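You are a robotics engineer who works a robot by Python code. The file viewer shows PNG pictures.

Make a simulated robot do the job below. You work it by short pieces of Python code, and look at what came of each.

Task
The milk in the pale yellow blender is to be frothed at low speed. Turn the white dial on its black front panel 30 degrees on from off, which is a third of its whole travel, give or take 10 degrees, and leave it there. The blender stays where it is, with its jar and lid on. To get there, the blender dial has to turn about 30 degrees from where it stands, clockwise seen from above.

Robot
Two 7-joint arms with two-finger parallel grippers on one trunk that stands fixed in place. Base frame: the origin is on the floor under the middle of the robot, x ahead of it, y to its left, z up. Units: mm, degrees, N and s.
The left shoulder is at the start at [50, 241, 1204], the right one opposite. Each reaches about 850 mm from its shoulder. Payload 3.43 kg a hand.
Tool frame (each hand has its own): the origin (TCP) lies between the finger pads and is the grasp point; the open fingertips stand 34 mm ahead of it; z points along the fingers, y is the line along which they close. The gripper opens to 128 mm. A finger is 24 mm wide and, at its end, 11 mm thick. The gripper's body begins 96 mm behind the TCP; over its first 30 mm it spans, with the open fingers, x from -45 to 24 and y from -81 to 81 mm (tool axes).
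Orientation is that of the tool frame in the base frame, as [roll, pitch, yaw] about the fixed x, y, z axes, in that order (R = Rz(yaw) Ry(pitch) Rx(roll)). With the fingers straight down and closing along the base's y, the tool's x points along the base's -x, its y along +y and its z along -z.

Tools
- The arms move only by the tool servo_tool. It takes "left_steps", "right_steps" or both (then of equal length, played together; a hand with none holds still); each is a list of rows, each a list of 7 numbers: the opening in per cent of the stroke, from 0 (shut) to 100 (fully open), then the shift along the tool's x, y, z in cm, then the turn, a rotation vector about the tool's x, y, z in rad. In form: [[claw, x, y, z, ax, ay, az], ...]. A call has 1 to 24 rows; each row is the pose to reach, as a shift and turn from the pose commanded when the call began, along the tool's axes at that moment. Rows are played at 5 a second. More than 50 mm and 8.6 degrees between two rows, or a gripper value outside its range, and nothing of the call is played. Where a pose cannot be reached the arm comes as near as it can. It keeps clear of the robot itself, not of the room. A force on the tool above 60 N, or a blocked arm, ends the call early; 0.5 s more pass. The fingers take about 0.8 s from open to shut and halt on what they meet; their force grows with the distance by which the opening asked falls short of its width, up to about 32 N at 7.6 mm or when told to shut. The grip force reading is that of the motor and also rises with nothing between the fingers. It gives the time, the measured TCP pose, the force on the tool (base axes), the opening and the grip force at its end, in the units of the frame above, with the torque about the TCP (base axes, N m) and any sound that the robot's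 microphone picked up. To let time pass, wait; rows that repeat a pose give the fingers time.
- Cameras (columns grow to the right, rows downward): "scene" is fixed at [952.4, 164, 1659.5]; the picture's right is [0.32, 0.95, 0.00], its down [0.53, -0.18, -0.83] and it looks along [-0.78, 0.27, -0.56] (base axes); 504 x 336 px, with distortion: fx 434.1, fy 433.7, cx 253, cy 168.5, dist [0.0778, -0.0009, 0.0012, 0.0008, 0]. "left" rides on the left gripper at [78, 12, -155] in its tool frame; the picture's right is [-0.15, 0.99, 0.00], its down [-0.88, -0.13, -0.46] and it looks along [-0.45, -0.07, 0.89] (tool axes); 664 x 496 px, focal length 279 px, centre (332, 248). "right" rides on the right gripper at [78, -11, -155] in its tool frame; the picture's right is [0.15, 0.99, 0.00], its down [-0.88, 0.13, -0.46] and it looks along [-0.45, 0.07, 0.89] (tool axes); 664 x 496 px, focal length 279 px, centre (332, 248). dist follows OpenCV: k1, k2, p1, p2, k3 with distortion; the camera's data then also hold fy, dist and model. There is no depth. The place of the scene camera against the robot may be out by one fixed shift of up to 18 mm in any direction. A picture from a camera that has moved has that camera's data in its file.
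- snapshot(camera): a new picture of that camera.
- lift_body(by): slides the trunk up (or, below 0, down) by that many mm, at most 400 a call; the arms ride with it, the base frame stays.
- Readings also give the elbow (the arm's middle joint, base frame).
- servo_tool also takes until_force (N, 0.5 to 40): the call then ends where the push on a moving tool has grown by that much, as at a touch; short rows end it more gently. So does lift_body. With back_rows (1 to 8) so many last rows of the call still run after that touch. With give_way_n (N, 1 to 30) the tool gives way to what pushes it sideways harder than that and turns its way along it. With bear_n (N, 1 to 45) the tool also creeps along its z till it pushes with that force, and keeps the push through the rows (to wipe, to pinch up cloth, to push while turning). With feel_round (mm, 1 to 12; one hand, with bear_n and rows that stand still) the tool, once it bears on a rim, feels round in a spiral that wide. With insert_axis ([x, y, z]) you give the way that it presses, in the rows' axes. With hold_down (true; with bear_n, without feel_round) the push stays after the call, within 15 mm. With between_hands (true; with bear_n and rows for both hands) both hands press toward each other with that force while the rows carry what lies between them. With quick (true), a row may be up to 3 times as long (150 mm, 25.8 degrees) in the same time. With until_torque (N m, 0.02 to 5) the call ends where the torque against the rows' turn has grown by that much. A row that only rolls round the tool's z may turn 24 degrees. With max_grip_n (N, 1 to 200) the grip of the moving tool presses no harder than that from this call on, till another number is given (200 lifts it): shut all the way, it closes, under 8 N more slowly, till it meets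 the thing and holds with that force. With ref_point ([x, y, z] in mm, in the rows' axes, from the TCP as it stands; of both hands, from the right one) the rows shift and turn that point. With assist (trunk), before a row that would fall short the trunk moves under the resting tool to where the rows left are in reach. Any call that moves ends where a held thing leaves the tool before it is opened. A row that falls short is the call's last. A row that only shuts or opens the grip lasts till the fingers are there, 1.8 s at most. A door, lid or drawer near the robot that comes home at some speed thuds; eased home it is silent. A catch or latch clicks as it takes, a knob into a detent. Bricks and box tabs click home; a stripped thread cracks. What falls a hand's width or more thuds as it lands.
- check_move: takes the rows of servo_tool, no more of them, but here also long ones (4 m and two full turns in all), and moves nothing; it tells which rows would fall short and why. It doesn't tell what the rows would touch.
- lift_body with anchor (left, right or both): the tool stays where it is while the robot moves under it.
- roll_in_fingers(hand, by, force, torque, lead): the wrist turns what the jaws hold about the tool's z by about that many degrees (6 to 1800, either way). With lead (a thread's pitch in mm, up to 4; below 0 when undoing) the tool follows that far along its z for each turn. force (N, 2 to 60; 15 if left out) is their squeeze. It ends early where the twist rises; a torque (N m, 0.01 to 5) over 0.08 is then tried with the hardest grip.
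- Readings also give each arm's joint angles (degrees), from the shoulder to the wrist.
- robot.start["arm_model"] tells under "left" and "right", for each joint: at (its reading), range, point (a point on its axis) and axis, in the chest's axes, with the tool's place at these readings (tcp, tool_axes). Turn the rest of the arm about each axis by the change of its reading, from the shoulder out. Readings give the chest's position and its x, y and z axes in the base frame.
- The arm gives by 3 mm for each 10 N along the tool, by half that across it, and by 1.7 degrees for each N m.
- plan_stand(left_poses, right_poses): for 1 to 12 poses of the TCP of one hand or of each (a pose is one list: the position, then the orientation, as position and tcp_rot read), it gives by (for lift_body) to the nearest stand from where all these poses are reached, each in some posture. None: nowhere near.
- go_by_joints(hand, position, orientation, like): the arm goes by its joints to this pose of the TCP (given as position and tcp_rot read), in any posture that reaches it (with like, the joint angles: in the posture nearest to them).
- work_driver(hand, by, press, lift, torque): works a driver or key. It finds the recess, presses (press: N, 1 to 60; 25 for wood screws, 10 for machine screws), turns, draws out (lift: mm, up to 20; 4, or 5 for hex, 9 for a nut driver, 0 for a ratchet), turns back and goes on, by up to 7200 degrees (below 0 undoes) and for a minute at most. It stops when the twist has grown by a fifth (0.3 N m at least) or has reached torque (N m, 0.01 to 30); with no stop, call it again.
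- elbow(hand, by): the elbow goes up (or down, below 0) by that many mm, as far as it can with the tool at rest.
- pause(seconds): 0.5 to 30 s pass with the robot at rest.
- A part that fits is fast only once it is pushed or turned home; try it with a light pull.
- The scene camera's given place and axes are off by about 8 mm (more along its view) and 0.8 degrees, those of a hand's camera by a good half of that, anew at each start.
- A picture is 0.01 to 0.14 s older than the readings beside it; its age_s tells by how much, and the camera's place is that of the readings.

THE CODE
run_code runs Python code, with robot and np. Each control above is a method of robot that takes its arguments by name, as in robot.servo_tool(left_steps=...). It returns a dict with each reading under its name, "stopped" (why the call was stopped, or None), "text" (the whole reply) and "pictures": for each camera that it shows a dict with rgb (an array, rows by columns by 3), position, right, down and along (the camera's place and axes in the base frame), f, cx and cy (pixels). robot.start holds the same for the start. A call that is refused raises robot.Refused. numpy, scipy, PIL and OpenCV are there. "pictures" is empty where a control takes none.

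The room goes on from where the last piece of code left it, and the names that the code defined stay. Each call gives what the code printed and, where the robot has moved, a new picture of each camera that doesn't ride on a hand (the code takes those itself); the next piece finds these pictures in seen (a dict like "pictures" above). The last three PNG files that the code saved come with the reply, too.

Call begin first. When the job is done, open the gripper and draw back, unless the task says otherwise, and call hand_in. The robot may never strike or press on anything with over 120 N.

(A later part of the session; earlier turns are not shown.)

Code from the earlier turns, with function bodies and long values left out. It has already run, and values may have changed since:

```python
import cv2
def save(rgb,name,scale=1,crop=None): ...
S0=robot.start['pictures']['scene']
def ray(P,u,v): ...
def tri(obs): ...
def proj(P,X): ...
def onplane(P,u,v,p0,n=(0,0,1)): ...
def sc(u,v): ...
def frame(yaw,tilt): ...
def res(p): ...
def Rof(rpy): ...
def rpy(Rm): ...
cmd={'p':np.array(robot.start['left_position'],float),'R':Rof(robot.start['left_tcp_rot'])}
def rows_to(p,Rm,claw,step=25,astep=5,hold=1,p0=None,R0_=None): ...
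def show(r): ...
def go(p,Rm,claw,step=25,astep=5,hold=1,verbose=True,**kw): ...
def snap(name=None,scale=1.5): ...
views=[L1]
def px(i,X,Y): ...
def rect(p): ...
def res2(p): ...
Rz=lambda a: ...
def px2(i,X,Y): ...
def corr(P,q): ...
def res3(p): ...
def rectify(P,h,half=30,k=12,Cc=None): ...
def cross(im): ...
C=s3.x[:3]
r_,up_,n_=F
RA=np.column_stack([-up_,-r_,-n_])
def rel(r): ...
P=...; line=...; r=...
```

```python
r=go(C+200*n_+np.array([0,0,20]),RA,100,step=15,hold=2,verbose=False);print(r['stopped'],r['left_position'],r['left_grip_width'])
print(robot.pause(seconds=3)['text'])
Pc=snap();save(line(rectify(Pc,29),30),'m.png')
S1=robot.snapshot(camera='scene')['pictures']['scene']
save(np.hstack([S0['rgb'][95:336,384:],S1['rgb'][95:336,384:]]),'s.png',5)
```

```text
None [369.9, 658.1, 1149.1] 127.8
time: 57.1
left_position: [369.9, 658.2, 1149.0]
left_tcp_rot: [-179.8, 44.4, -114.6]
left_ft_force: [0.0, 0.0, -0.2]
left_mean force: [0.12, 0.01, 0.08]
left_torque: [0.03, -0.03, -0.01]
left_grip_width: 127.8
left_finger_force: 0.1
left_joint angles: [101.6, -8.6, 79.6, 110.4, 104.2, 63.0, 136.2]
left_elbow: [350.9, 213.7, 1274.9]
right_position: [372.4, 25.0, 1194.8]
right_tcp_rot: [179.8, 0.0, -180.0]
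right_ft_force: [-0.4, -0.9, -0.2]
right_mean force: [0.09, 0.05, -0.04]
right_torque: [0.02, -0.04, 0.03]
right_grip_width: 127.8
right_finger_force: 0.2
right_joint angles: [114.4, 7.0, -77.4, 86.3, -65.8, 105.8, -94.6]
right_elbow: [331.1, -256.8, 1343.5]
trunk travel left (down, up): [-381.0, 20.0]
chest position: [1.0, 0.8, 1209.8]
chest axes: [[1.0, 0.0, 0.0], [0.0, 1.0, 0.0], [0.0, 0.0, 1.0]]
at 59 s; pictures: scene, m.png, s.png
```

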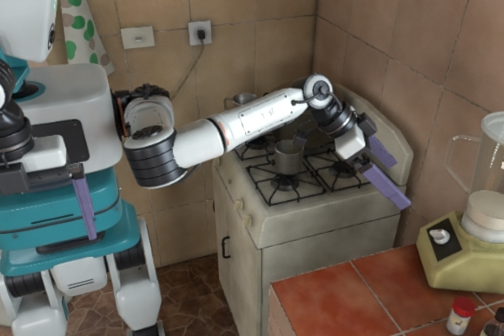

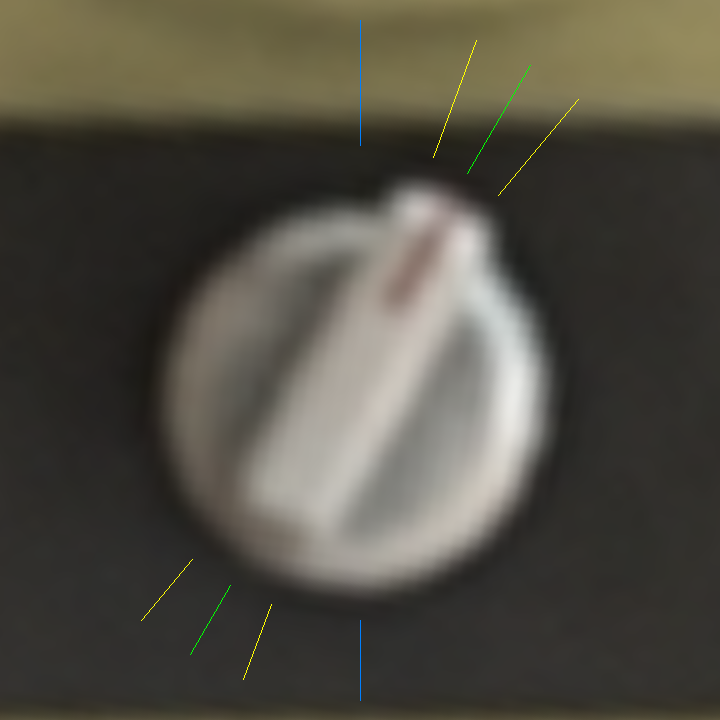

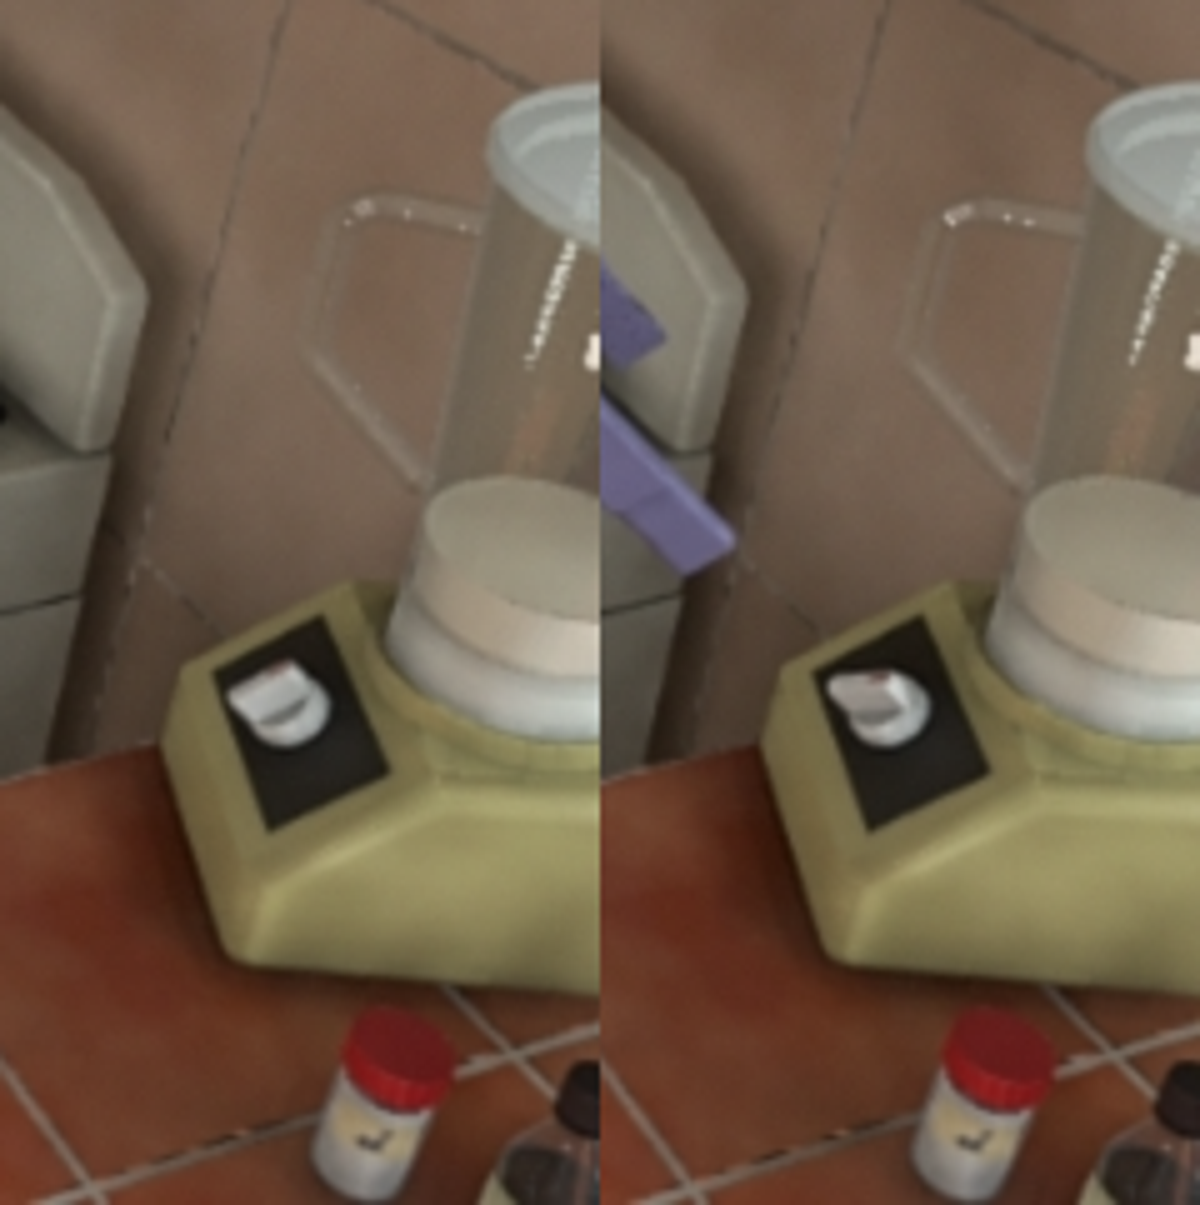

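Request:
hand_in()

```text
Handed in.
```

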